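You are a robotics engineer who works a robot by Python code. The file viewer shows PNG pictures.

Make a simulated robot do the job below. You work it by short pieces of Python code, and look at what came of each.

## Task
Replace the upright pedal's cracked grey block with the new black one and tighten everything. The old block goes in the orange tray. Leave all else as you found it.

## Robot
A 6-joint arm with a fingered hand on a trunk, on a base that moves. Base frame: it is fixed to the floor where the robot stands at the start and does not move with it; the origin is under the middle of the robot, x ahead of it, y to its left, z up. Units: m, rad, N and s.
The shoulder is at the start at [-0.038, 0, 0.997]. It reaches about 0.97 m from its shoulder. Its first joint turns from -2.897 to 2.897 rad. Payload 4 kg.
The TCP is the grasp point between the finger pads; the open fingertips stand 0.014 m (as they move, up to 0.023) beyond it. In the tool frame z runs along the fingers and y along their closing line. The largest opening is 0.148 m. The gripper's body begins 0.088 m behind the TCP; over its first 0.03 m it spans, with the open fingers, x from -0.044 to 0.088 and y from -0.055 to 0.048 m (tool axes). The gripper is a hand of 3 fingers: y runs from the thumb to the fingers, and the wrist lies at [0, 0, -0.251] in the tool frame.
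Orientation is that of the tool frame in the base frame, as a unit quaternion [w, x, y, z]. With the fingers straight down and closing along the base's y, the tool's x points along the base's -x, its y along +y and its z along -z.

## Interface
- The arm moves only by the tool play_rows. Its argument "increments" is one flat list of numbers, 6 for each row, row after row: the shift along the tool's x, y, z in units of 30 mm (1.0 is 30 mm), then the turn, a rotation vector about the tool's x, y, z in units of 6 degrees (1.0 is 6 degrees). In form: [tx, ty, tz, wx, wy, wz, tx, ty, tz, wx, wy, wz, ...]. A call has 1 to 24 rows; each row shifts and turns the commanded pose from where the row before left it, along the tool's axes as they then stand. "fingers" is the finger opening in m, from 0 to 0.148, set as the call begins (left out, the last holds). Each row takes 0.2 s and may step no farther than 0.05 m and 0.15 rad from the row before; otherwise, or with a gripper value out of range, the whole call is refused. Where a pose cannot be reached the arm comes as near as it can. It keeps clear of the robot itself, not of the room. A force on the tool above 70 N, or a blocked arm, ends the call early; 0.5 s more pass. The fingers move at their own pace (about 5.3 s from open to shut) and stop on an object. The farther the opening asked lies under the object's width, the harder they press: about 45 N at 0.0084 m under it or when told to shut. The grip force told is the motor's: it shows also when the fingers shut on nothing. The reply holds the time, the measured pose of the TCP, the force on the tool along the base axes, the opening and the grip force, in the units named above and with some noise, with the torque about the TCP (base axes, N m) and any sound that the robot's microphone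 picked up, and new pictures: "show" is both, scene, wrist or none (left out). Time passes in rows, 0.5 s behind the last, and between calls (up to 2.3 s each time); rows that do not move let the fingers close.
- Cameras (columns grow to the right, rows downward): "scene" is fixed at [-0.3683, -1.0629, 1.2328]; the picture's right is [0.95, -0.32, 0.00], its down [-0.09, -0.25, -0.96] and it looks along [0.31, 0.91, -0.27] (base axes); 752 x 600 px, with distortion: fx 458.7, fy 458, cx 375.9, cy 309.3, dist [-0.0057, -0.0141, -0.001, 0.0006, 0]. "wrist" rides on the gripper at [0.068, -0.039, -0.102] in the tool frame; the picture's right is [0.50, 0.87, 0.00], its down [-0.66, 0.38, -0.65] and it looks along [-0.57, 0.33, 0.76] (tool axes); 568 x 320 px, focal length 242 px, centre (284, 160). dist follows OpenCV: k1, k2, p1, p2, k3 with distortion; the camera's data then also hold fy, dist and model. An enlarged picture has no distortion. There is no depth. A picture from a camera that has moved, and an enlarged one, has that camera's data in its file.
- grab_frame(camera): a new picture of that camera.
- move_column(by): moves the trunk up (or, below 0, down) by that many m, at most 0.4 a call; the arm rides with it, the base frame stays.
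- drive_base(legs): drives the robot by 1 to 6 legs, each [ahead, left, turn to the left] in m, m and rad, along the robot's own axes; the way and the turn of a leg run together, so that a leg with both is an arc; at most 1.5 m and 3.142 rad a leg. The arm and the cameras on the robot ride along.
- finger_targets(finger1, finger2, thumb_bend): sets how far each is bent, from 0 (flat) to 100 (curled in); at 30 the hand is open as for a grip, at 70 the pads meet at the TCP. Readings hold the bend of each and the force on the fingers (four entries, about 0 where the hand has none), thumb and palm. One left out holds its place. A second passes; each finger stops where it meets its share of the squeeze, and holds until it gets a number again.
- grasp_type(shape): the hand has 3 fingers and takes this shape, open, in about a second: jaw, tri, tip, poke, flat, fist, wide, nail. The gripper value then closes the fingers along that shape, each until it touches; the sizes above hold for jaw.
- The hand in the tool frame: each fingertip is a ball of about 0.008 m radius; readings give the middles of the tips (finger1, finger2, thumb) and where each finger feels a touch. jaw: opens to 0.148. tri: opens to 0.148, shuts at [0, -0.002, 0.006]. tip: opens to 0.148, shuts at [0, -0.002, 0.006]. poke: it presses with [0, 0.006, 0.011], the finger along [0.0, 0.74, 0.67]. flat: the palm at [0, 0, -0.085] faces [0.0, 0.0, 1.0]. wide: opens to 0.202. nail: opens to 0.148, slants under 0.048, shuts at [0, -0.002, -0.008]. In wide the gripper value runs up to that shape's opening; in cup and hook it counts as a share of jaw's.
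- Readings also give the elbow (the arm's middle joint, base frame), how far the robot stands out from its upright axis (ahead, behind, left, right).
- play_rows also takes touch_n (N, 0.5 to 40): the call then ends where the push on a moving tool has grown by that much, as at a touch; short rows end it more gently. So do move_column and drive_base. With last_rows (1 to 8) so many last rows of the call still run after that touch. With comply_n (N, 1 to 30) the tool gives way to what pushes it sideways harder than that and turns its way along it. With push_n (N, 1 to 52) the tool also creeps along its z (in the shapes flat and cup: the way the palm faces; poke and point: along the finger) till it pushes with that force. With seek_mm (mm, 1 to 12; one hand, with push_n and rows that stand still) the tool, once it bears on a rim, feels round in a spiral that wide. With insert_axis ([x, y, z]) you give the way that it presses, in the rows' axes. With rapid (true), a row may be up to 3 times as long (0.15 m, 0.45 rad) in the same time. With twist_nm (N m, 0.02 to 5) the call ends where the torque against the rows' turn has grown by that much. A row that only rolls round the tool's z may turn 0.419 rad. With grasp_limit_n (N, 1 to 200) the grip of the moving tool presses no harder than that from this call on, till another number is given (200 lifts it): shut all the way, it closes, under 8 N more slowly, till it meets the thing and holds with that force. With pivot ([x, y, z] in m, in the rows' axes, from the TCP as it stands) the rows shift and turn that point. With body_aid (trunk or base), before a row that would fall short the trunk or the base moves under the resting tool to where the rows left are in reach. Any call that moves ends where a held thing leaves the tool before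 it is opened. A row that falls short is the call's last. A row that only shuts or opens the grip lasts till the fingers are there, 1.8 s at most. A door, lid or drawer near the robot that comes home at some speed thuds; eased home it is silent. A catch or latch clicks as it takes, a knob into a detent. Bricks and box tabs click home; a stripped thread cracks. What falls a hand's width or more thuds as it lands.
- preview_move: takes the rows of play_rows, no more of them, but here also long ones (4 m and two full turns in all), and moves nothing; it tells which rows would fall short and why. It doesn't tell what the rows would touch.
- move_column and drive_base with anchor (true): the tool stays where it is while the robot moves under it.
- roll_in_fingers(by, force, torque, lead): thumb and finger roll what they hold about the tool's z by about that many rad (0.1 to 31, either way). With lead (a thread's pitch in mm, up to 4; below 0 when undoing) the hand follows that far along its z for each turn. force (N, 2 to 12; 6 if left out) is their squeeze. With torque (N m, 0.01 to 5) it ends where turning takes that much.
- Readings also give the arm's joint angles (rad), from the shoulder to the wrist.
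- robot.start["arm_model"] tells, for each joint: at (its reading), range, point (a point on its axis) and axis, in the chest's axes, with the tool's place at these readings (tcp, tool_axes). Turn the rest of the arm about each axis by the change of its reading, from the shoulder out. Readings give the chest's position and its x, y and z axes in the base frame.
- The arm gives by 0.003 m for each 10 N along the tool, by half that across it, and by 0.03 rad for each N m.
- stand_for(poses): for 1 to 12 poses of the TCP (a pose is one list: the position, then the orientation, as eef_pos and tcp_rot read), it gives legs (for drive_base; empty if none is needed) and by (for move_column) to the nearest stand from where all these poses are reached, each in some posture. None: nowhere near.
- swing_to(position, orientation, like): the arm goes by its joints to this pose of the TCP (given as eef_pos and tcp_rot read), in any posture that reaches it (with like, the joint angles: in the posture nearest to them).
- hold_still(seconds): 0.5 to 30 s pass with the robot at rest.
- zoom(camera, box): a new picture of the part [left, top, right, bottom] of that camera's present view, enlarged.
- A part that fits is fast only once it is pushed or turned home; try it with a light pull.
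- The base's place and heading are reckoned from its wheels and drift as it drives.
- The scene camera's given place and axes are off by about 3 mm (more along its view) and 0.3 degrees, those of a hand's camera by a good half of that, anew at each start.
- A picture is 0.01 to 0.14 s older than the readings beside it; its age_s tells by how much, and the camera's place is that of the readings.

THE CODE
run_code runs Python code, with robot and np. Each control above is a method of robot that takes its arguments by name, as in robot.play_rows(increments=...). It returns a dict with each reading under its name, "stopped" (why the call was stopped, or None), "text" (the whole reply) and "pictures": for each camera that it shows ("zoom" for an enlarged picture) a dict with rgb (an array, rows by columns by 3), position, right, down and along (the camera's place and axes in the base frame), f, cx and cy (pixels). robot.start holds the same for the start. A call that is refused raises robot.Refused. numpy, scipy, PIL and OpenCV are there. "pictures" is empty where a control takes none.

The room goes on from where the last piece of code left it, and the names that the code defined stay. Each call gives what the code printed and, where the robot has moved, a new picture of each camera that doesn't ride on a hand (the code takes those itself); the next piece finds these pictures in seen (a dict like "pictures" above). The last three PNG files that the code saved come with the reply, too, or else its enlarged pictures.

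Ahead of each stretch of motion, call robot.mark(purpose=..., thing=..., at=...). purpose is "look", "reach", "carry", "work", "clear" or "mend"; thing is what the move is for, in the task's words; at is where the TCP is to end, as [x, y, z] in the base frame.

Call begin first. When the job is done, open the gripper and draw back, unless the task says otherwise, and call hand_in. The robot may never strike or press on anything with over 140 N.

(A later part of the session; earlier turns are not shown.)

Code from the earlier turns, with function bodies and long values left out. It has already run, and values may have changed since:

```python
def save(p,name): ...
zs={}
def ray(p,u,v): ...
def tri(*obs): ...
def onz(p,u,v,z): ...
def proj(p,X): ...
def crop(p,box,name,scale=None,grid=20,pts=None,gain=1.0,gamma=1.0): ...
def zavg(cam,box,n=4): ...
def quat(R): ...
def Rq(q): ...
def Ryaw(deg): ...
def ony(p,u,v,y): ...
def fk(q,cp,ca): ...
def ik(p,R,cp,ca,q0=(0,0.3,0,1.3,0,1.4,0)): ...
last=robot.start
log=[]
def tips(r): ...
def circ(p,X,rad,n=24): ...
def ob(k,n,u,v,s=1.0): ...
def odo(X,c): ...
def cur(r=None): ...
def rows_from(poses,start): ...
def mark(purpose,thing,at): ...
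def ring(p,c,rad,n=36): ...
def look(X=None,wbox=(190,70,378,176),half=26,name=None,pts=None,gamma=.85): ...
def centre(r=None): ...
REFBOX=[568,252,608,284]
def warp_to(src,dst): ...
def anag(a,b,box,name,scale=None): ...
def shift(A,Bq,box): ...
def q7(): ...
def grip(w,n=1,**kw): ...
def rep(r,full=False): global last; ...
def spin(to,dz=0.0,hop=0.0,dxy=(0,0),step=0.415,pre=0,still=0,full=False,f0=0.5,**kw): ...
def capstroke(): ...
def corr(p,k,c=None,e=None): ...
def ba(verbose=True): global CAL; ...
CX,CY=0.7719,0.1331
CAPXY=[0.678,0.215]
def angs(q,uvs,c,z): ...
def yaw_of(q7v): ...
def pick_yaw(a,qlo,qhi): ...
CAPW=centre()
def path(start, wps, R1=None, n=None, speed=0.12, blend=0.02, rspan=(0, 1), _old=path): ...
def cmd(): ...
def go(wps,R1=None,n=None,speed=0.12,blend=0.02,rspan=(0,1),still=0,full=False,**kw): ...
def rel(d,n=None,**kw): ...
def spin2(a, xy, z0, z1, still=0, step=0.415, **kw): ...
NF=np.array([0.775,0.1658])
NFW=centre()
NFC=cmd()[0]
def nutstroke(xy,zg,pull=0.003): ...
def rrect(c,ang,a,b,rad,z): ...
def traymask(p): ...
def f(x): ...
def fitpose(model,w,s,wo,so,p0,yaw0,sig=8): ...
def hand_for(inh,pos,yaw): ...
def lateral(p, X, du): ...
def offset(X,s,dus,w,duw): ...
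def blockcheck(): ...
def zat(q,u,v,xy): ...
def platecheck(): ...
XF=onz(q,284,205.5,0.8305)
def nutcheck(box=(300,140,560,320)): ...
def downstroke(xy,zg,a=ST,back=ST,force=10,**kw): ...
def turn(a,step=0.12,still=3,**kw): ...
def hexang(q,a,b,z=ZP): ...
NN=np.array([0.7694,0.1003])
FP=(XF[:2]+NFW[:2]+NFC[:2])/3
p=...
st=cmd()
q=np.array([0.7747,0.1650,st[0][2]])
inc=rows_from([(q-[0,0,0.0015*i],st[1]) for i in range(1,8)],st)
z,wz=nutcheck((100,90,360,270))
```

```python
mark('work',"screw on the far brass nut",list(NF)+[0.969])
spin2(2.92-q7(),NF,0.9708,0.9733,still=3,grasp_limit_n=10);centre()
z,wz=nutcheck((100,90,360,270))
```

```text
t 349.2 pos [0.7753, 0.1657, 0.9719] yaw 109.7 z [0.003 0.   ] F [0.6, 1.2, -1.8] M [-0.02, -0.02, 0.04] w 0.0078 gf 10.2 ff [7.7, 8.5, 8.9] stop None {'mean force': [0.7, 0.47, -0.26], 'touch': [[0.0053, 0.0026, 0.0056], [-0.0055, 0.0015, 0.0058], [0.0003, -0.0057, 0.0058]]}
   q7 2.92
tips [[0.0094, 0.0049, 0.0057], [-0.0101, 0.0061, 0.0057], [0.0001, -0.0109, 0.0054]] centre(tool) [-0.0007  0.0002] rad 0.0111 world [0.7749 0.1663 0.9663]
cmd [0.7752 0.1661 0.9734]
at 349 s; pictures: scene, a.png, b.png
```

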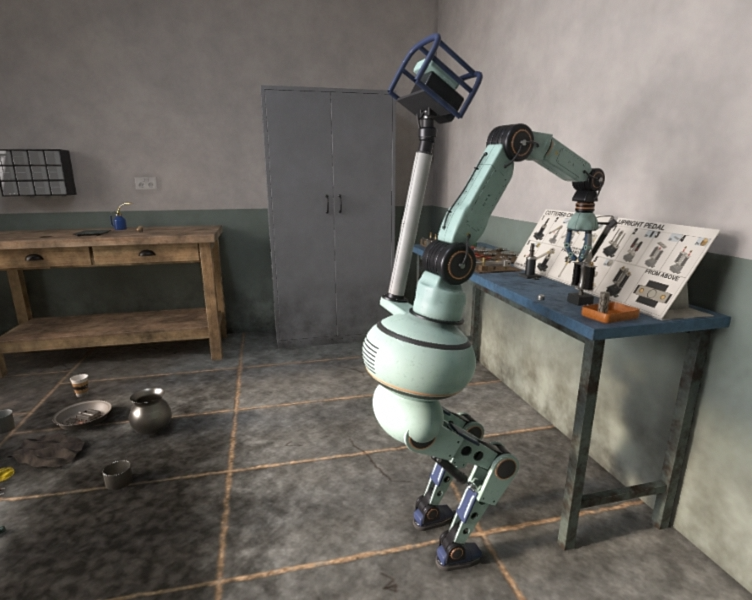

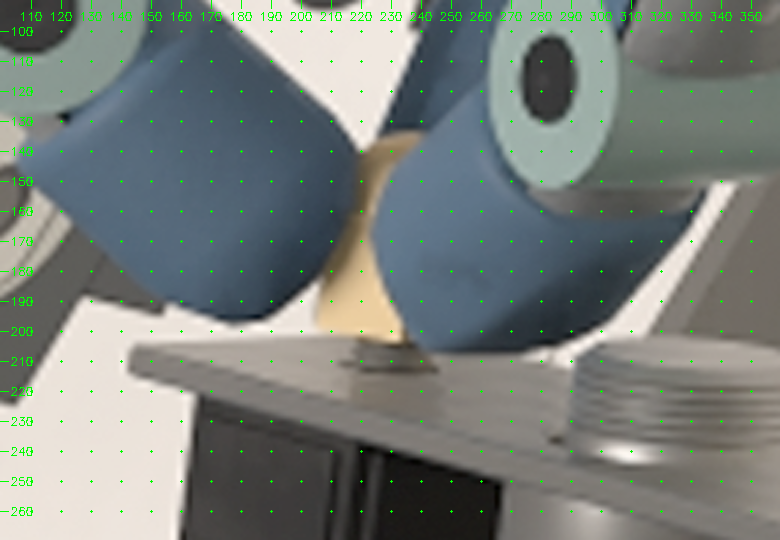

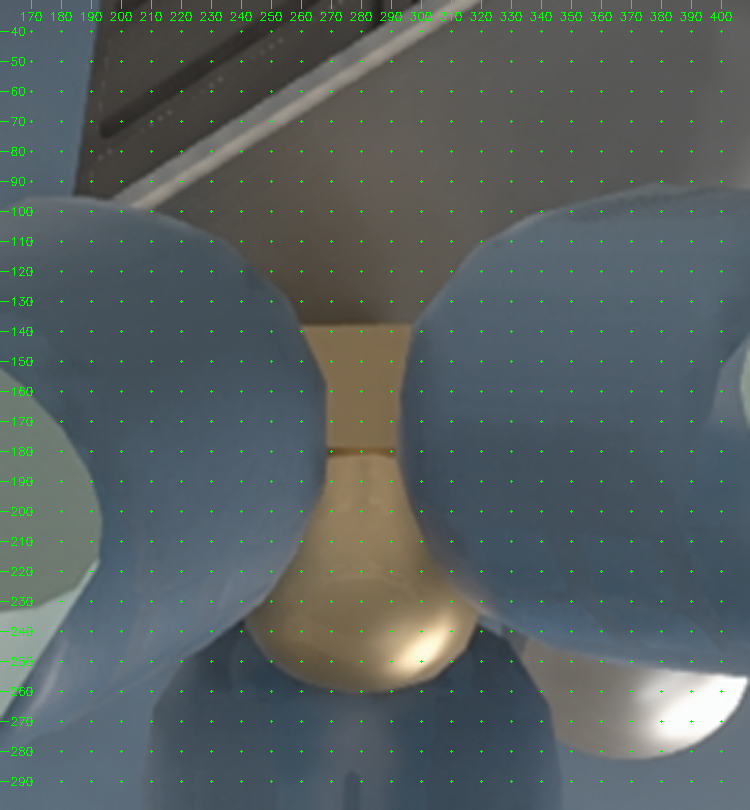

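```python
NF=np.array([0.7752,0.1659])
for zg in (0.9720,0.9716,0.9712):
    ok=downstroke(NF,zg,twist_nm=0.12)
    if not ok: break
z,wz=nutcheck((100,90,360,270))
```

```text
t 350.4 pos [0.7751, 0.1657, 0.9723] yaw 109.8 z [0.003 0.   ] F [0.5, -0.2, 0.3] M [-0.03, 0.0, 0.0] w 0.015 gf 0.0 ff [0.0, 0.1, 0.0] stop None {'mean force': [0.12, 0.09, -0.23]}
t 353.6 pos [0.7752, 0.1654, 0.9718] yaw 49.8 z [0. 0.] F [0.3, -0.6, 0.9] M [-0.01, -0.01, 0.0] w 0.0152 gf 0.2 ff [0.0, 0.0, 0.0] stop None {}
   q7 -2.318
t 354.7 pos [0.776, 0.1648, 0.9716] yaw 49.6 z [ 0.001 -0.002] F [-0.1, -0.4, 0.0] M [0.01, -0.01, 0.0] w 0.0073 gf 7.0 ff [6.3, 6.9, 6.5] stop None {'mean force': [-0.08, 0.26, 0.16], 'touch': [[0.0037, 0.0027, 0.0056], [-0.0055, 0.0031, 0.0061], [0.0006, -0.005, 0.0063]]}
tips [[0.0092, 0.006, 0.0052], [-0.0098, 0.0064, 0.0063], [0.0003, -0.0109, 0.0061]] centre(tool) [-0.0004  0.0003] rad 0.0112 world [0.7761 0.1653 0.9657]
t 358.0 pos [0.7757, 0.1652, 0.9716] yaw 109.6 z [0.002 0.003] F [1.7, -0.4, 0.8] M [-0.05, -0.02, -0.02] w 0.0069 gf 7.4 ff [8.0, 9.6, 9.5] stop None {'touch': [[0.0048, 0.0027, 0.0045], [-0.0048, 0.0017, 0.0063], [-0.0006, -0.0056, 0.0066]]}
   q7 2.918
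tips [[0.0108, 0.0052, 0.0048], [-0.009, 0.0053, 0.0059], [0.0003, -0.0109, 0.0061]] centre(tool) [0.0009 0.0002] rad 0.0111 world [0.7758 0.1643 0.966 ]
t 358.9 pos [0.7755, 0.1653, 0.9715] yaw 109.7 z [0.003 0.005] F [0.9, -0.1, -0.1] M [0.03, 0.01, -0.02] w 0.0143 gf 0.0 ff [0.1, 0.0, 0.0] stop None {'mean force': [0.61, -0.44, 0.02]}
t 362.1 pos [0.7754, 0.1661, 0.9726] yaw 50.1 z [-0.002 -0.001] F [0.0, 0.4, 0.6] M [-0.01, 0.01, 0.04] w 0.0151 gf 0.0 ff [0.1, 0.1, 0.1] stop None {}
   q7 -2.32
t 363.2 pos [0.7755, 0.1662, 0.9723] yaw 49.8 z [-0.002 -0.001] F [1.1, 0.6, -0.2] M [-0.01, -0.01, 0.01] w 0.0077 gf 9.9 ff [8.8, 9.6, 9.2] stop None {'mean force': [0.34, 0.3, 0.36], 'touch': [[0.0057, 0.0035, 0.0062], [-0.0045, 0.002, 0.006], [0.0004, -0.0062, 0.0061]]}
tips [[0.0088, 0.0054, 0.0056], [-0.0092, 0.0047, 0.0051], [-0.0001, -0.0106, 0.0046]] centre(tool) [ 0.     -0.0002] rad 0.0104 world [0.7756 0.1661 0.9672]
t 366.5 pos [0.7746, 0.1669, 0.9712] yaw 109.8 z [ 0. -0.] F [-0.9, -0.6, 0.3] M [0.0, -0.01, 0.01] w 0.0066 gf 10.6 ff [8.4, 9.6, 9.8] stop None {'touch': [[0.0048, 0.0027, 0.0068], [-0.0053, 0.002, 0.006], [0.0006, -0.0057, 0.0059]]}
   q7 2.918
tips [[0.009, 0.0061, 0.0054], [-0.0092, 0.0047, 0.0051], [-0.0001, -0.0112, 0.0052]] centre(tool) [ 0.0003 -0.0004] rad 0.0108 world [0.7751 0.1667 0.966 ]
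t 367.4 pos [0.7746, 0.1669, 0.9712] yaw 109.8 z [ 0.002 -0.001] F [0.1, -0.5, 0.5] M [0.0, 0.02, -0.01] w 0.0143 gf 0.1 ff [0.0, 0.0, 0.1] stop None {'mean force': [-0.1, -0.13, 0.24]}
t 370.7 pos [0.7744, 0.1671, 0.971] yaw 49.9 z [0.002 0.001] F [0.3, -0.1, 0.1] M [-0.04, -0.03, -0.05] w 0.0149 gf 0.2 ff [0.0, 0.0, 0.0] stop None {}
   q7 -2.318
t 371.9 pos [0.7746, 0.1669, 0.9708] yaw 49.8 z [0.001 0.003] F [1.0, -1.0, -0.3] M [-0.02, -0.02, 0.01] w 0.0048 gf 10.5 ff [9.8, 10.1, 10.8] stop None {'mean force': [0.09, -0.25, 0.35], 'touch': [[0.0053, 0.0028, 0.0063], [-0.0048, 0.0035, 0.0057], [-0.0003, -0.0066, 0.0063]]}
tips [[0.0081, 0.0061, 0.0055], [-0.0085, 0.006, 0.0065], [-0.0003, -0.0105, 0.0058]] centre(tool) [-0.0002 -0.0001] rad 0.0104 world [0.7748 0.1669 0.9649]
t 375.1 pos [0.775, 0.1661, 0.9691] yaw 109.8 z [0.002 0.006] F [-0.2, -0.6, -0.7] M [-0.02, -0.03, 0.02] w 0.0047 gf 9.0 ff [8.7, 9.1, 9.9] stop None {'touch': [[0.005, 0.0031, 0.0061], [-0.0052, 0.003, 0.0059], [-0.0001, -0.0048, 0.0055]]}
   q7 2.916
tips [[0.0081, 0.0061, 0.0055], [-0.01, 0.0048, 0.0056], [-0.0003, -0.0105, 0.0058]] centre(tool) [-0.0006  0.0001] rad 0.0106 world [0.7748 0.1666 0.9635]
cmd [0.7755 0.166  0.9706]
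at 375 s; pictures: scene, a.png, b.png
```

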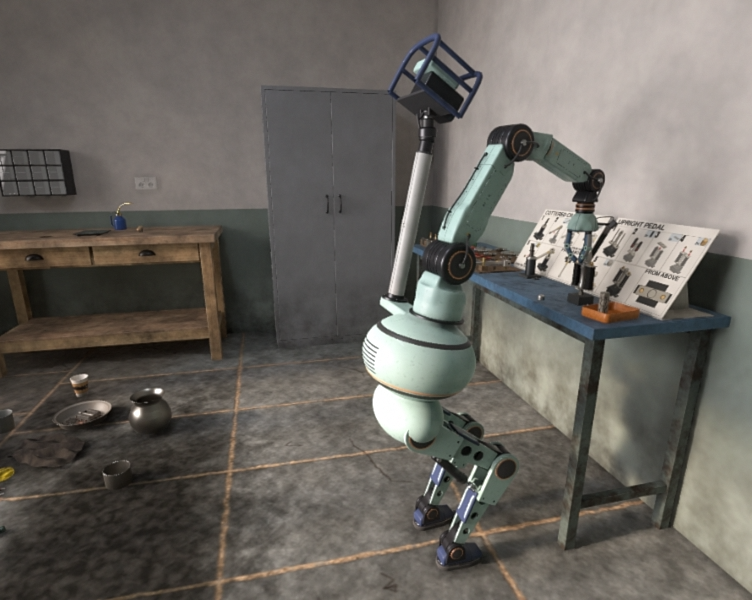

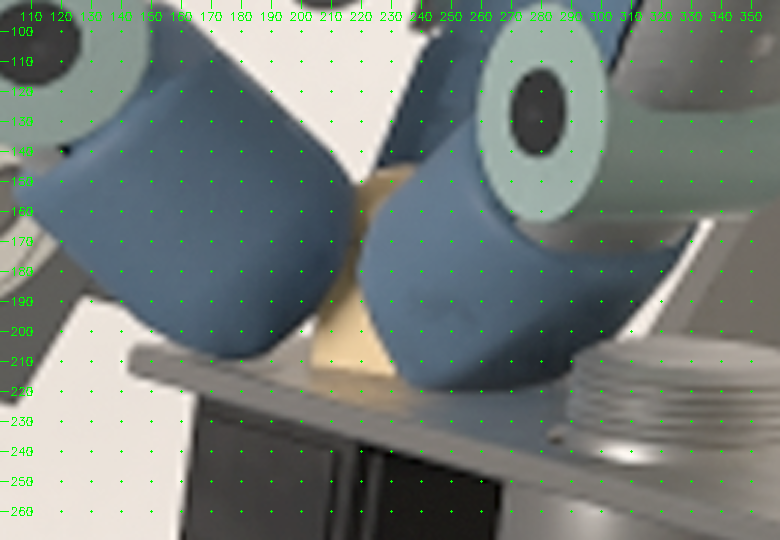

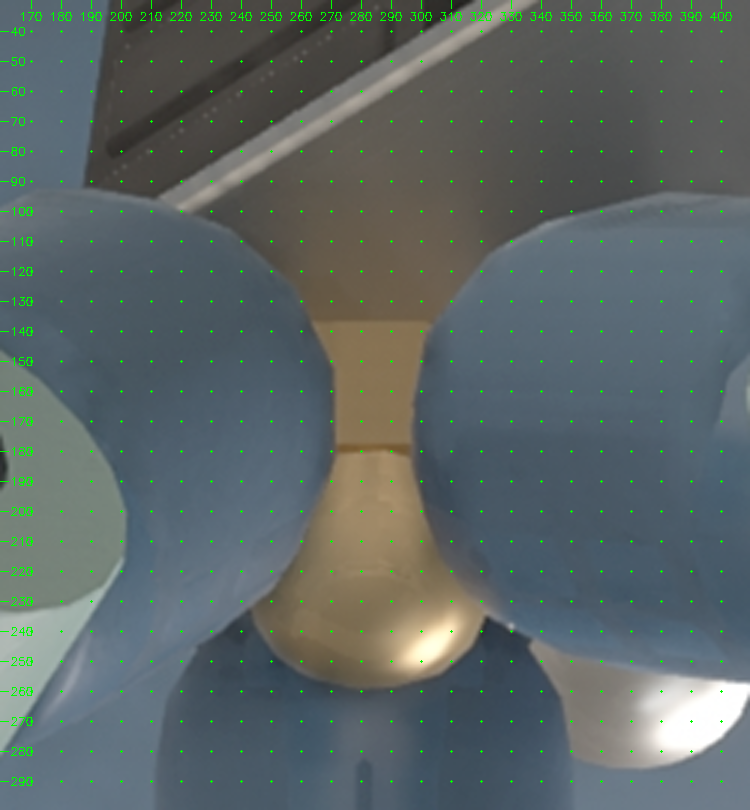

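```python
mark('work',"tighten the far brass nut",list(NF)+[0.9695])
ok=downstroke(NF,0.9703,a=3.3,twist_nm=0.10)
z,wz=nutcheck((100,90,360,270))
```

```text
t 376.2 pos [0.775, 0.1661, 0.9696] yaw 110.0 z [0.003 0.005] F [-0.3, -0.6, -0.3] M [0.0, 0.03, 0.01] w 0.0161 gf 0.0 ff [0.1, 0.0, 0.0] stop None {'mean force': [-0.04, 0.07, -0.22]}
t 379.3 pos [0.7758, 0.1657, 0.9712] yaw 49.9 z [0. 0.] F [0.3, -0.7, 0.6] M [0.02, 0.0, -0.01] w 0.0156 gf 0.1 ff [0.0, 0.1, 0.0] stop None {}
   q7 -2.32
t 380.5 pos [0.7757, 0.1654, 0.9716] yaw 49.7 z [-0.001  0.002] F [0.0, -0.6, 1.4] M [0.02, 0.01, 0.0] w 0.0081 gf 10.1 ff [8.7, 8.2, 8.7] stop None {'mean force': [0.07, -0.35, 0.61], 'touch': [[0.0055, 0.003, 0.0068], [-0.0049, 0.0031, 0.0075], [0.0001, -0.0046, 0.007]]}
tips [[0.0097, 0.0045, 0.0048], [-0.0095, 0.0047, 0.0051], [0.0003, -0.0099, 0.0056]] centre(tool) [0.0001 0.0005] rad 0.0104 world [0.7753 0.1657 0.9664]
t 382.9 pos [0.7749, 0.1669, 0.9706] yaw -139.4 z [-0.001  0.004] F [0.8, 2.7, 2.4] M [0.03, 0.0, 0.03] w 0.0072 gf 9.8 ff [9.2, 7.0, 9.6] stop None {'touch': [[0.0052, 0.0029, 0.0072], [-0.0037, 0.0031, 0.007], [-0.0001, -0.0038, 0.0084]]}
   q7 0.983
tips [[0.0095, 0.0049, 0.0043], [-0.0095, 0.0047, 0.0051], [0.0, -0.0101, 0.0058]] centre(tool) [0.     0.0004] rad 0.0105 world [0.7752 0.1667 0.9655]
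cmd [0.7757 0.1657 0.9697]
at 383 s; pictures: scene, a.png, b.png
```

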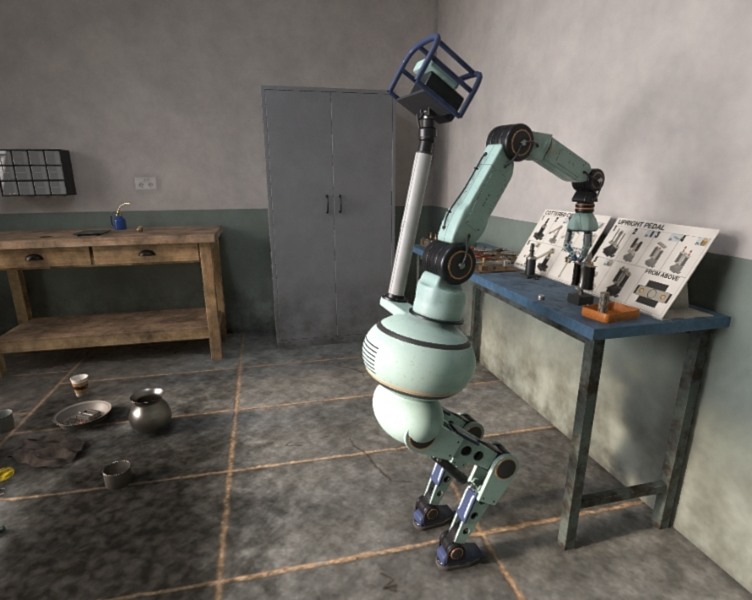

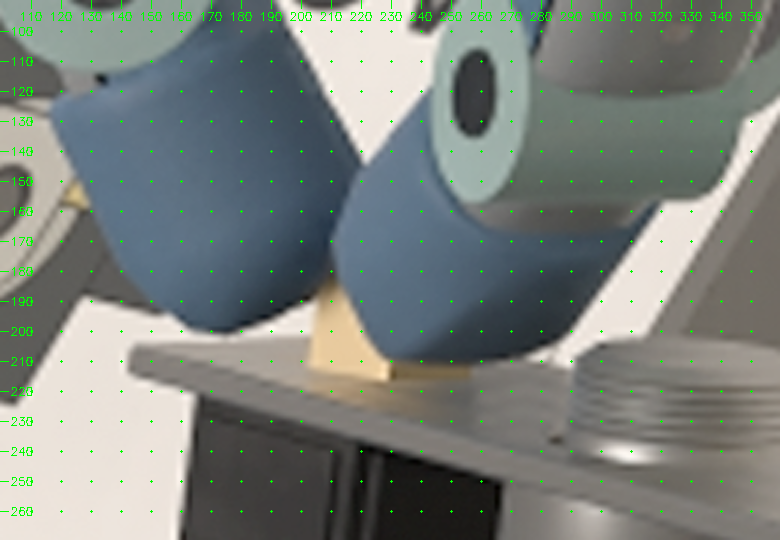

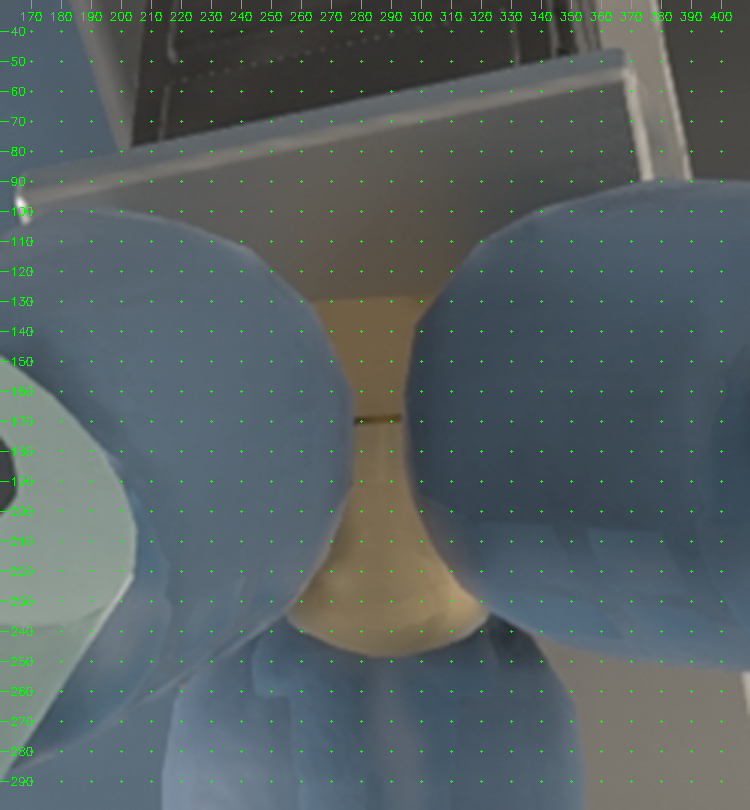

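```python
print(cur(), q7())
print(last['text'])
```

```text
(array([0.7749, 0.1669, 0.9706]), array([[ 0.7592,  0.6508, -0.0014],
       [ 0.6508, -0.7592,  0.0038],
       [ 0.0014, -0.0038, -1.    ]])) 0.983
time_s: 382.9
eef_pos: [0.7749, 0.1669, 0.9706]
tcp_rot: [-0.002, 0.938, 0.347, 0.0]
contact_force: [0.8, 2.7, 2.4]
moment: [0.03, 0.0, 0.03]
grip_width: 0.0072
grip_force: 9.8
shape: tip
bend: [69.0, 69.0, 68.0]
finger forces: [9.2, 7.0, 0.1, 0.1, 9.6, 0.1]
fingertips: [[0.0095, 0.0049, 0.0043], [-0.0095, 0.0047, 0.0051], [0.0, -0.0101, 0.0058]]
touch: [[0.0052, 0.0029, 0.0072], [-0.0037, 0.0031, 0.007], [-0.0001, -0.0038, 0.0084]]
joint angles: [-0.108, 0.22, 0.0, 1.56, -0.021, 1.162, 0.983]
elbow: [0.4438, 0.1261, 1.3229]
joints allow a turn about the tool's z of: [1.92, -3.84]
trunk travel left (down, up): [-0.147, 0.17]
robot x, y, heading: [0.2977, 0.1154, 0.006]
stands out: [0.536, 0.316, 0.329, 0.26]
chest position: [0.2275, 0.1122, 1.0037]
chest axes: [[0.9803, 0.0052, -0.1974], [-0.0054, 1.0, -0.0002], [0.1974, 0.0013, 0.9803]]
at 383 s; pictures: none, as the robot has not moved
```

```python
z0,wz0=nutcheck((100,90,360,270))
mark('work','far brass nut',[0.775,0.1665,0.9697])
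r=turn(1.3,step=0.15,still=2);centre()
z1,wz1=nutcheck((100,90,360,270))
crop(wz0,(160,30,410,300),'c.png',scale=3,grid=10,gamma=.7)
```

```text
cmd [0.7757 0.1657 0.9697]
t 385.3 pos [0.7745, 0.1665, 0.97] yaw 146.0 z [0.001 0.002] F [1.3, 3.4, 3.3] M [0.02, -0.04, 0.04] w 0.0075 gf 10.0 ff [8.8, 7.2, 11.5] stop None {'mean force': [0.88, 3.28, 3.32], 'touch': [[0.0064, 0.0019, 0.0076], [-0.0041, 0.0018, 0.007], [0.0015, -0.0048, 0.0071]]}
   q7 2.285
tips [[0.0099, 0.0039, 0.005], [-0.0082, 0.0048, 0.0041], [0.0, -0.0101, 0.0058]] centre(tool) [ 0.0006 -0.    ] rad 0.0101 world [0.7751 0.1662 0.965 ]
cmd [0.7752 0.1654 0.97  ]
at 385 s; pictures: scene, a.png, b.png, c.png
```

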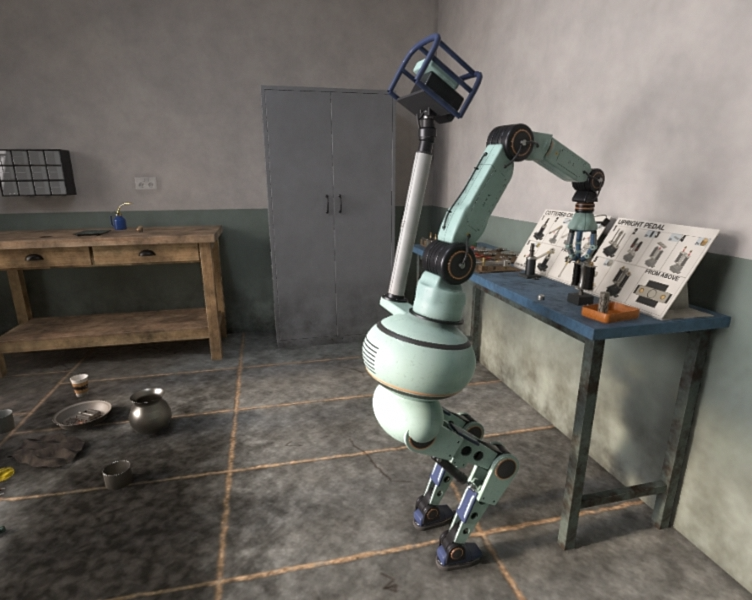

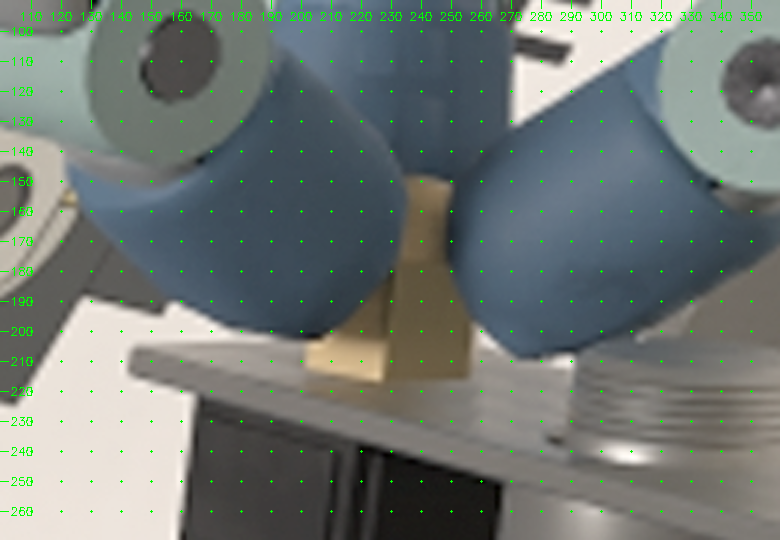

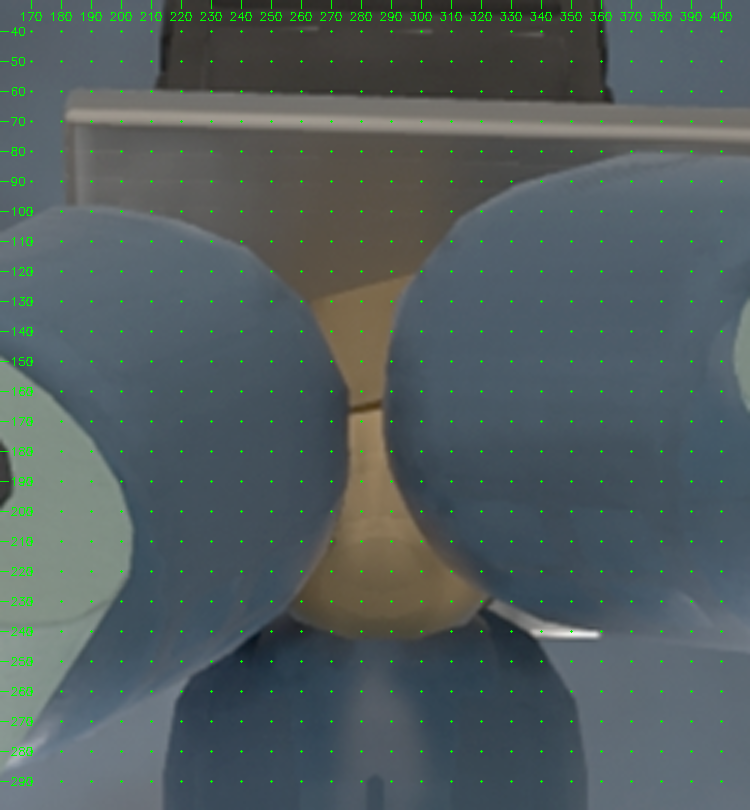

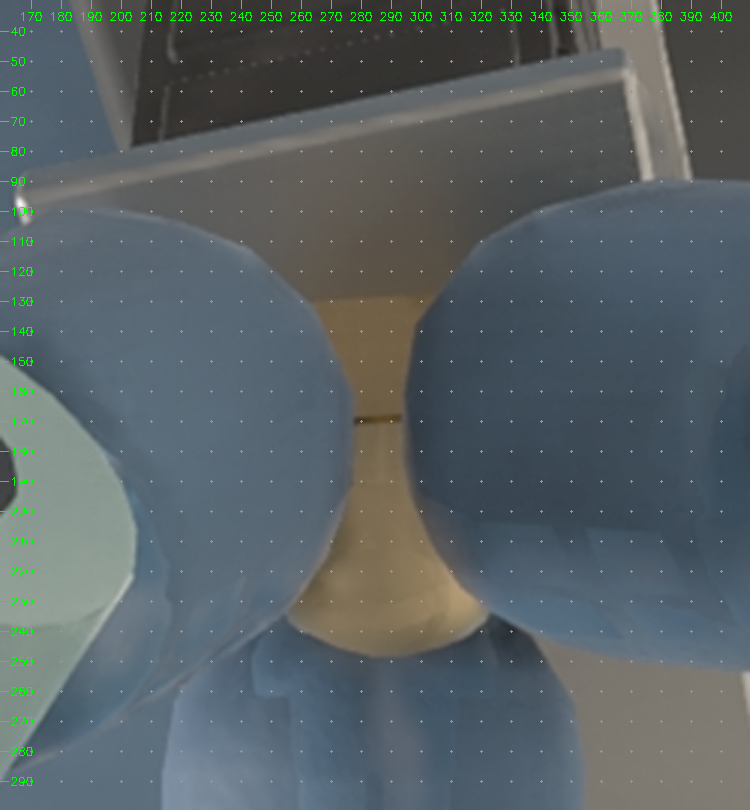

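```python
print(hexang(wz0,(265,130),(305,128)),hexang(wz1,(264,130),(298,121)))
r=turn(0.5,step=0.1,still=2);centre()
z2,wz2=nutcheck((100,90,360,270))
anag(z1,z2,(100,90,360,270),'c.png',3)
```

```text
43.86205607425009 43.00992365368924
t 386.8 pos [0.7775, 0.1675, 0.9715] yaw 117.2 z [0.009 0.004] F [5.3, 1.8, 5.9] M [0.0, -0.07, 0.0] w 0.0075 gf 9.9 ff [10.6, 7.8, 7.5] stop None {'mean force': [5.77, 2.18, 5.71], 'touch': [[0.0053, 0.0027, 0.0071], [-0.0044, 0.0021, 0.0076], [0.0004, -0.0036, 0.0061]]}
   q7 2.789
tips [[0.0099, 0.0039, 0.005], [-0.0096, -0.0003, 0.0043], [-0.0002, -0.008, 0.0045]] centre(tool) [0.0001 0.002 ] rad 0.01 world [0.7758 0.1665 0.9669]
cmd [0.7751 0.1655 0.9703]
at 387 s; pictures: scene, a.png, b.png, c.png
```

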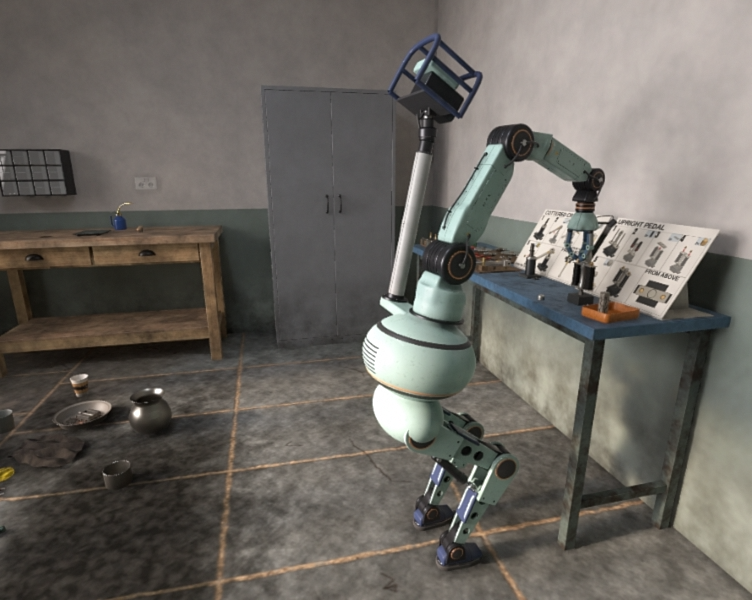

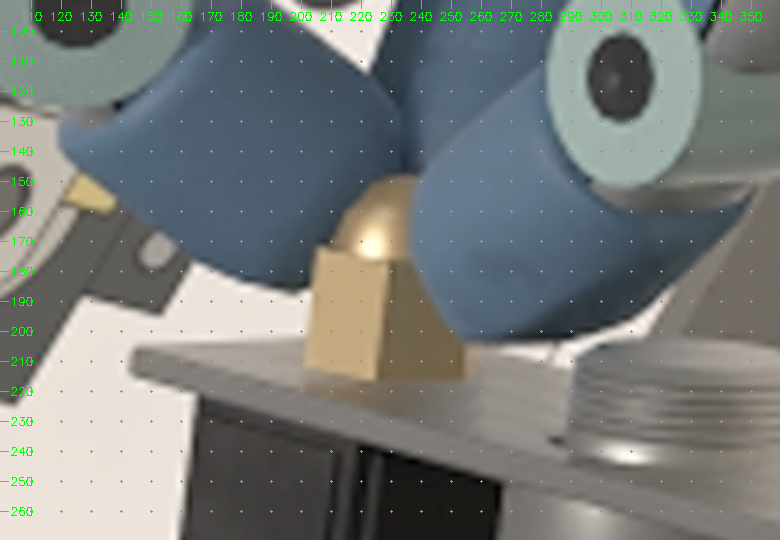

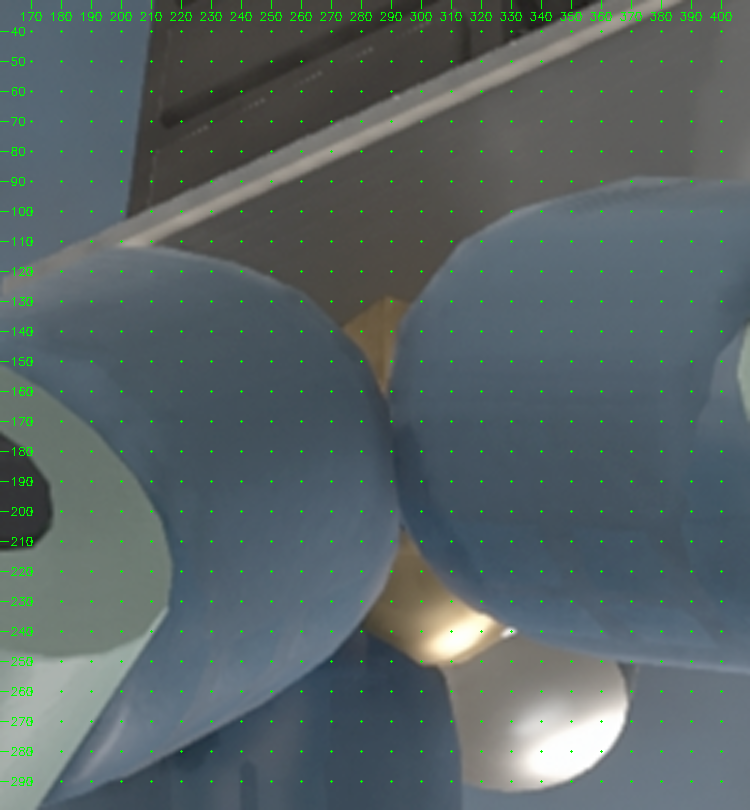

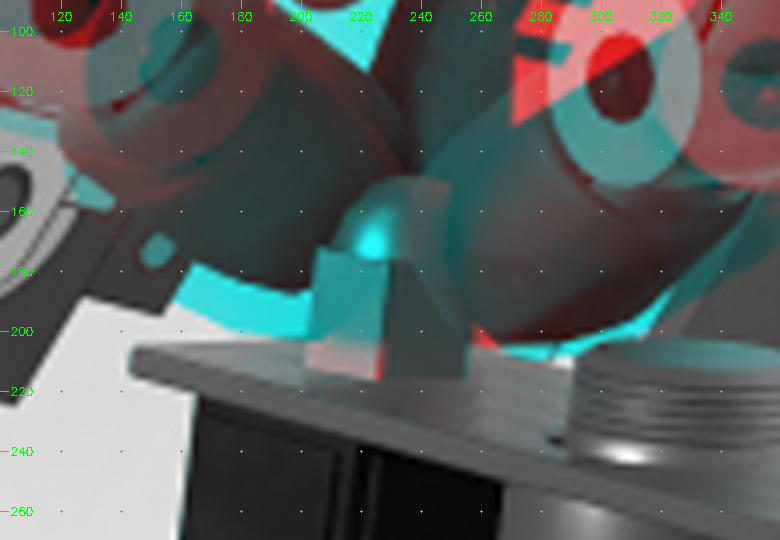

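```python
grip(0.016)
spin2(-np.radians(44),(0.7753,0.1659),0.974,0.9688,still=1)
grip(0.0,grasp_limit_n=13);centre()
z3,wz3=nutcheck((100,90,360,270))
```

```text
t 389.4 pos [0.7787, 0.1666, 0.9758] yaw 116.7 z [0.008 0.002] F [-0.8, 0.2, -0.2] M [0.03, -0.01, 0.02] w 0.0153 gf 0.0 ff [0.0, 0.1, 0.0] stop None {'mean force': [-0.28, 0.04, 0.39]}
t 390.8 pos [0.7748, 0.165, 0.9696] yaw 161.7 z [ 0.002 -0.002] F [0.7, -1.0, 2.4] M [-0.02, -0.05, -0.02] w 0.0163 gf 0.1 ff [2.2, 0.0, 0.0] stop None {'touch': [[0.0111, 0.0058, 0.0144], None, None]}
   q7 2.014
t 391.9 pos [0.7739, 0.165, 0.9694] yaw 161.4 z [-0.002 -0.002] F [-1.2, 0.2, 2.4] M [-0.04, 0.07, -0.01] w 0.0111 gf 9.3 ff [6.2, 7.0, 6.2] stop None {'mean force': [0.06, 0.17, 2.58], 'touch': [[0.0055, 0.0029, 0.0058], [-0.0105, 0.0101, 0.0149], [-0.0007, -0.0081, 0.0064]]}
tips [[0.0107, 0.0055, 0.0051], [-0.013, 0.0075, 0.0058], [-0.0006, -0.0118, 0.005]] centre(tool) [-0.0016  0.0012] rad 0.013 world [0.772  0.1644 0.9641]
cmd [0.7753 0.1656 0.9688]
at 392 s; pictures: scene, a.png, b.png
```

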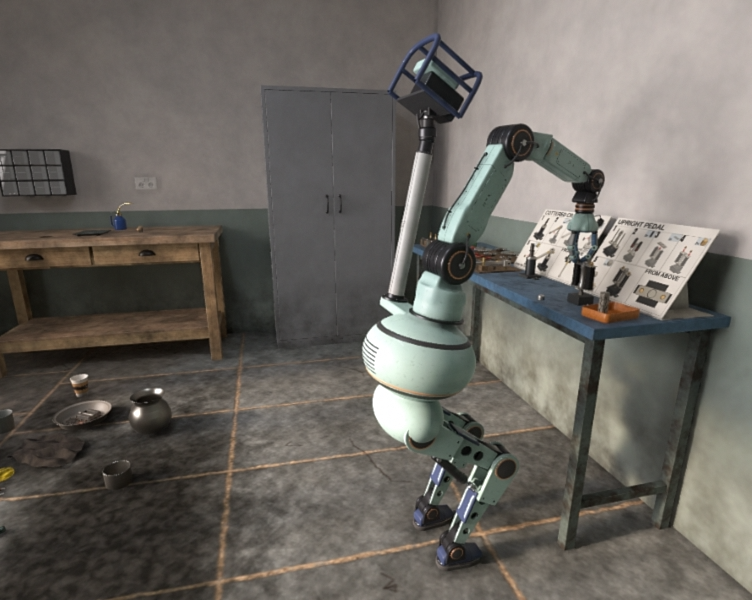

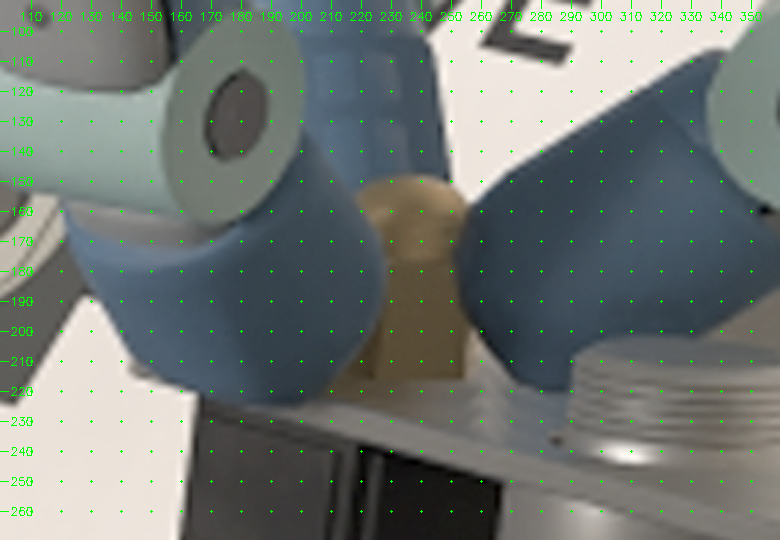

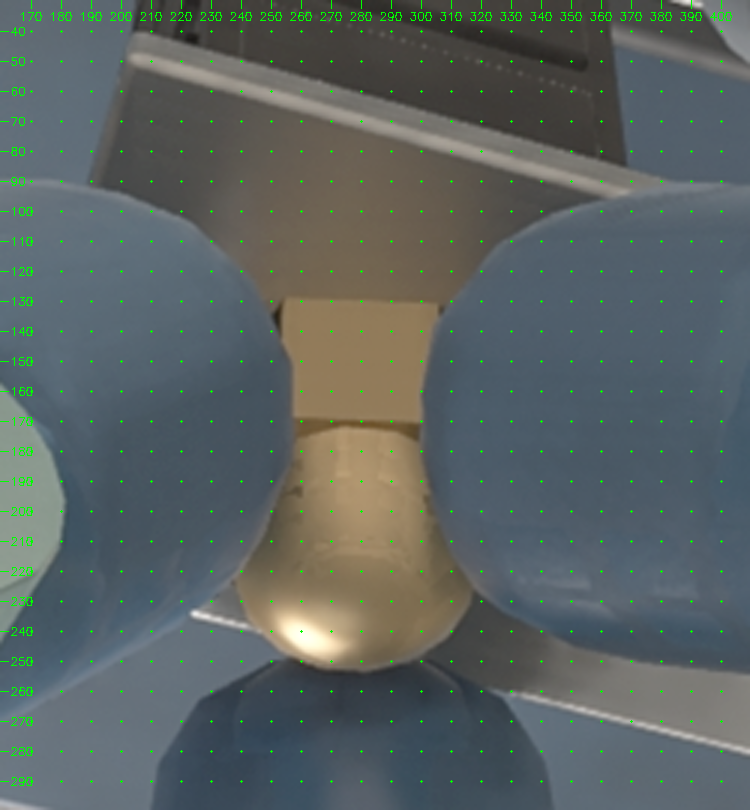

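```python
print(hexang(wz3,(255,129),(305,130)))
r=turn(0.55,step=0.1,still=2);centre()
z4,wz4=nutcheck((100,90,360,270))
anag(z3,z4,(100,90,360,270),'c.png',3)
```

```text
40.053105050578836
t 394.0 pos [0.7734, 0.1668, 0.9712] yaw 129.9 z [-0.002  0.001] F [-3.0, 1.4, 7.8] M [-0.01, 0.02, 0.03] w 0.0111 gf 12.3 ff [7.8, 10.1, 10.5] stop None {'mean force': [-1.25, -0.56, 4.36], 'touch': [[0.0019, 0.0042, 0.0095], [-0.0041, 0.0001, 0.0082], [0.001, -0.0074, 0.0066]]}
   q7 2.564
tips [[0.0022, 0.0093, 0.0023], [-0.0092, -0.0003, 0.0028], [-0.0006, -0.0118, 0.005]] centre(tool) [ 0.0014 -0.0013] rad 0.0107 world [0.7753 0.1666 0.9678]
cmd [0.7751 0.1652 0.9689]
at 394 s; pictures: scene, a.png, b.png, c.png
```

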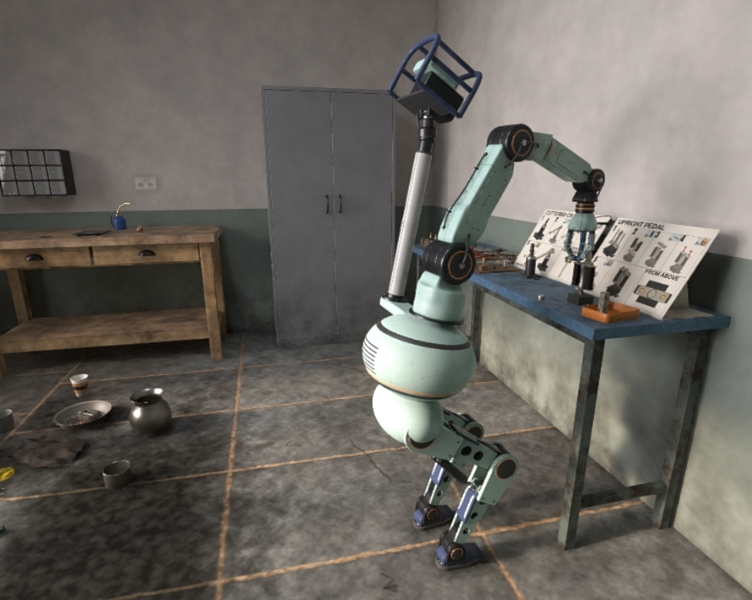

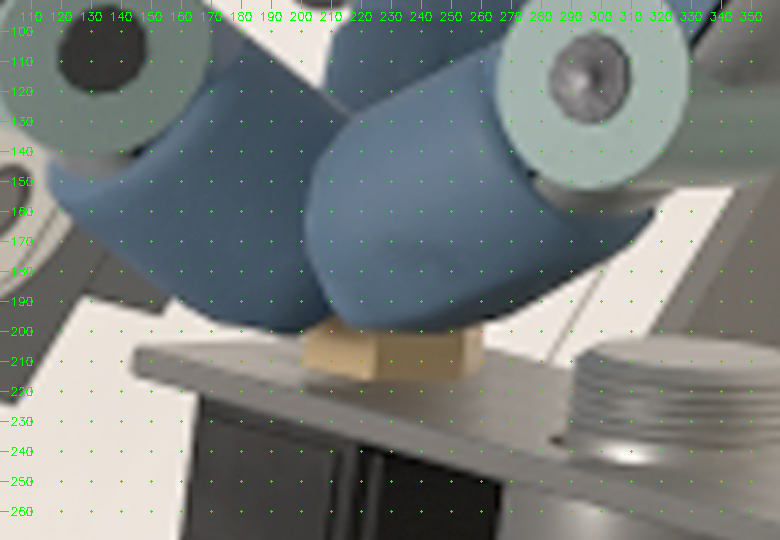

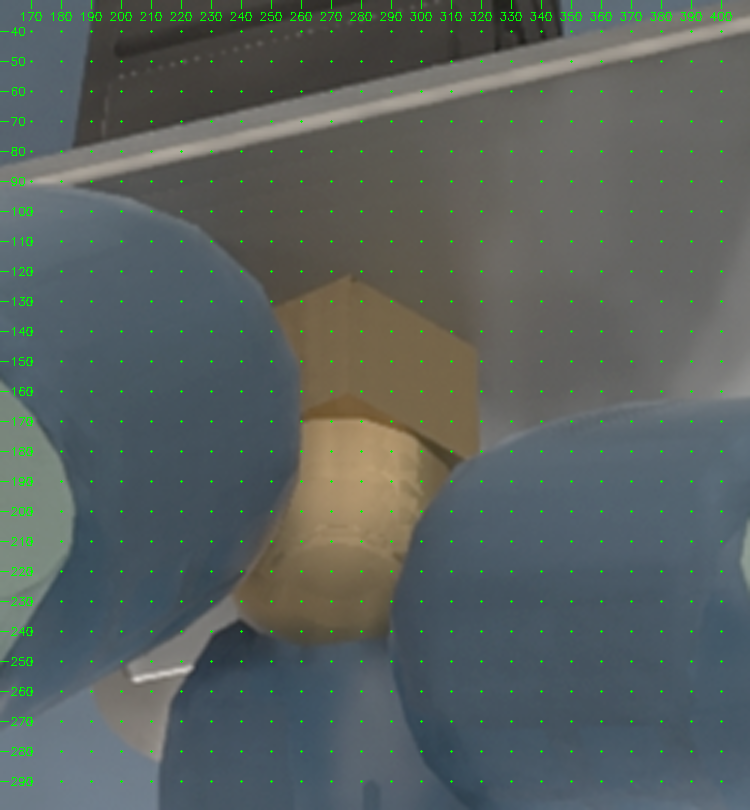

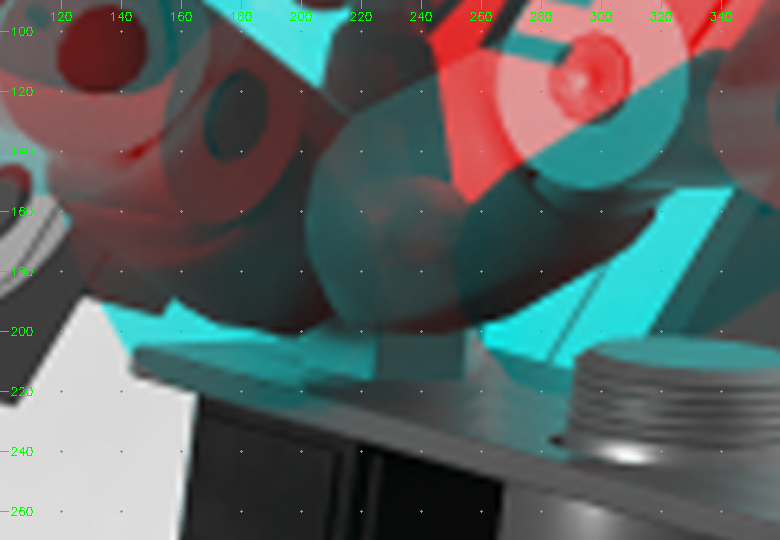

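```python
sc=corr(robot.start['pictures']['scene'],'s')
z=zavg('scene',[590,210,730,322],3);crop(z,(0,0,752,600),'a.png',scale=1.6)
u,v=proj(sc,np.array([0.6784,0.2168,0.83]));print(u,v,CAPW,CX,CY,CAPXY,NF,NN)
zc=corr(zavg('scene',[u-20,v-16,u+20,v+16],4),'s');crop(zc,(226,180,526,420),'b.png',scale=3,grid=20)
for i,l in enumerate(log[:45]): print(i,l['time_s'],l['eef_pos'],l['joint angles'][-1],l['grip_width'],l['grip_force'],l['contact_force'],l['moment'],l['stopped'])
```

```text
541.2019504714112 296.98795926966545 [0.6784 0.2168 0.8303] 0.7719 0.1331 [0.678, 0.215] [0.7752 0.1659] [0.7694 0.1003]
0 2.4 [0.6264, 0.013, 1.1147] -1.906 0.1476 0.1 [0.3, 0.1, -0.1] [-0.01, -0.01, 0.01] None
1 3.3 [0.6265, 0.0131, 1.1148] -1.906 0.1476 0.1 [0.2, 0.8, 0.2] [0.03, -0.04, 0.01] None
2 7.4 [0.7728, 0.1335, 1.0207] 0.14 0.0376 0.1 [0.5, -0.2, 0.3] [0.01, -0.01, -0.02] None
3 9.8 [0.7745, 0.1324, 0.9694] 0.145 0.0335 0.0 [0.6, -0.5, 0.2] [0.0, 0.0, 0.01] None
4 10.3 [0.7743, 0.1324, 0.9697] 0.145 0.0335 0.0 [-0.4, 0.9, -0.1] [0.03, 0.0, -0.02] None
5 10.8 [0.7743, 0.1324, 0.9697] 0.145 0.0335 0.1 [-0.5, 0.2, -0.3] [0.01, 0.0, -0.01] None
6 11.3 [0.7743, 0.1324, 0.9697] 0.145 0.0335 0.1 [0.2, 0.3, 0.1] [0.02, -0.02, 0.0] None
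7 14.1 [0.7722, 0.1342, 0.9711] 0.145 0.0187 8.8 [0.9, 0.1, 0.4] [-0.02, -0.01, 0.0] None
8 19.5 [0.7719, 0.1344, 0.9724] -1.356 0.0267 0.1 [0.6, -0.2, 0.6] [-0.02, -0.02, 0.02] None
9 22.4 [0.7723, 0.1342, 0.9726] 2.805 0.0282 0.0 [2.0, 1.4, 2.3] [-0.08, -0.02, 0.08] None
10 23.6 [0.7717, 0.1343, 0.972] 2.805 0.0206 11.9 [0.3, 0.0, 2.6] [-0.02, -0.03, -0.01] None
11 27.3 [0.7726, 0.1348, 0.9729] -2.908 0.0207 12.1 [0.0, 1.5, 1.2] [0.05, -0.05, -0.07] None
12 28.8 [0.7723, 0.1341, 0.9738] -2.902 0.0201 11.9 [2.0, 0.1, -0.8] [0.02, -0.09, 0.0] None
13 29.9 [0.7717, 0.1337, 0.9746] -2.902 0.0262 0.1 [-0.1, 0.1, 0.0] [-0.05, 0.01, -0.02] None
14 33.3 [0.7727, 0.1347, 0.9711] 2.3 0.0267 0.0 [-0.1, 0.4, -0.4] [-0.02, 0.02, 0.05] None
15 34.3 [0.7721, 0.1341, 0.9697] 2.3 0.0184 8.7 [0.3, 0.4, -0.1] [0.02, -0.03, 0.02] None
16 37.8 [0.7727, 0.1338, 0.9727] -2.908 0.0176 11.8 [2.0, -1.6, -2.3] [-0.01, 0.02, -0.04] None
17 38.8 [0.7725, 0.1349, 0.9755] -2.902 0.0249 0.1 [-1.4, -0.1, -0.7] [0.02, 0.01, 0.01] None
18 42.0 [0.7717, 0.1334, 0.9724] 2.307 0.0256 0.0 [0.0, -0.3, 0.1] [0.01, 0.0, -0.01] None
19 43.1 [0.7717, 0.1333, 0.9725] 2.304 0.0185 8.3 [0.9, -1.2, 0.1] [0.02, -0.03, -0.02] None
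20 46.6 [0.7725, 0.1328, 0.9736] -2.908 0.0181 11.8 [0.1, 0.7, -2.7] [-0.01, -0.02, -0.06] None
21 47.6 [0.7731, 0.1327, 0.976] -2.908 0.025 0.1 [0.3, -0.1, -0.2] [0.04, 0.02, 0.0] None
22 50.8 [0.7721, 0.1334, 0.975] 2.304 0.0252 0.0 [-0.8, 0.4, 0.0] [-0.01, -0.02, 0.02] None
23 51.9 [0.7719, 0.1336, 0.975] 2.304 0.0194 8.4 [-1.8, 1.7, -1.1] [0.06, -0.01, -0.01] None
24 55.4 [0.7716, 0.1325, 0.9767] -2.899 0.0184 8.3 [1.1, -0.7, -0.5] [-0.01, -0.02, -0.03] None
25 56.5 [0.7708, 0.1341, 0.9862] -2.897 0.0066 0.1 [-0.3, 0.9, 0.9] [-0.01, 0.0, 0.04] stopped in row 2: the held thing left the tool; the commanded pose is now the measured one
26 57.6 [0.7708, 0.1341, 0.9862] -2.897 0.03 0.0 [-0.6, 0.2, 0.3] [0.01, -0.03, -0.03] None
27 58.7 [0.7724, 0.1331, 0.9704] -2.901 0.03 0.0 [0.0, -0.5, -0.6] [0.0, 0.02, 0.01] None
28 59.8 [0.7727, 0.133, 0.9704] -2.899 0.019 11.6 [1.1, -0.8, -0.2] [0.01, 0.0, -0.01] None
29 61.0 [0.7729, 0.1337, 0.9819] -2.901 0.0197 12.0 [0.0, 0.3, 0.2] [-0.01, -0.01, 0.0] None
30 65.7 [0.6772, 0.2121, 0.8474] -0.051 0.0198 12.3 [0.0, 0.1, 0.1] [0.01, -0.03, -0.03] None
31 67.7 [0.6775, 0.2172, 0.8353] -0.038 0.0197 11.4 [0.6, -0.2, 1.1] [0.0, 0.01, 0.04] stopped in row 7: the force on the tool changed by as much as was asked; the commanded pose now lies on the row's line, as far along as the tool got
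32 68.6 [0.6775, 0.2171, 0.8352] -0.038 0.0286 0.1 [-0.5, 0.0, 0.7] [0.03, 0.0, 0.0] None
33 69.9 [0.6777, 0.2172, 0.8752] 0.321 0.0303 0.1 [0.0, -0.1, 1.2] [0.0, 0.01, 0.01] None
34 74.5 [0.7754, 0.1657, 0.9871] 2.908 0.0179 0.1 [1.3, -0.6, 0.4] [-0.03, -0.03, 0.0] None
35 75.8 [0.7753, 0.1641, 0.9696] 2.899 0.0128 0.1 [0.8, -0.3, 0.5] [0.03, -0.01, 0.0] None
36 76.8 [0.7743, 0.1646, 0.9714] 2.899 0.0062 14.8 [1.5, 0.7, 1.6] [0.02, -0.01, -0.01] None
37 77.9 [0.7757, 0.1658, 0.972] 2.402 0.0065 14.3 [0.7, -0.9, 6.4] [0.03, -0.01, -0.04] None
38 81.3 [0.7754, 0.1644, 0.9727] -2.901 0.0072 15.1 [1.3, 0.7, 4.6] [0.04, -0.05, -0.02] None
39 82.9 [0.7754, 0.1645, 0.9726] -2.901 0.0148 0.0 [0.9, -0.8, -0.3] [-0.01, 0.01, 0.03] None
40 86.2 [0.7747, 0.1659, 0.9693] 2.34 0.0153 0.0 [-0.8, 1.0, 5.7] [0.01, -0.02, 0.04] None
41 87.7 [0.7746, 0.1656, 0.9687] 2.339 0.0072 9.9 [0.7, 0.2, 4.3] [0.02, 0.14, 0.02] None
42 91.2 [0.7755, 0.1664, 0.9698] -2.911 0.0071 9.6 [1.0, 2.1, -1.4] [0.02, 0.01, 0.03] None
43 92.3 [0.7744, 0.1647, 0.9711] -2.908 0.0146 0.0 [0.6, 0.1, 0.8] [0.02, 0.0, -0.02] None
44 95.6 [0.7738, 0.1657, 0.9694] 2.335 0.0151 0.1 [0.1, 0.5, 0.1] [-0.04, -0.02, -0.01] None
at 394 s; pictures: a.png, b.png
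```

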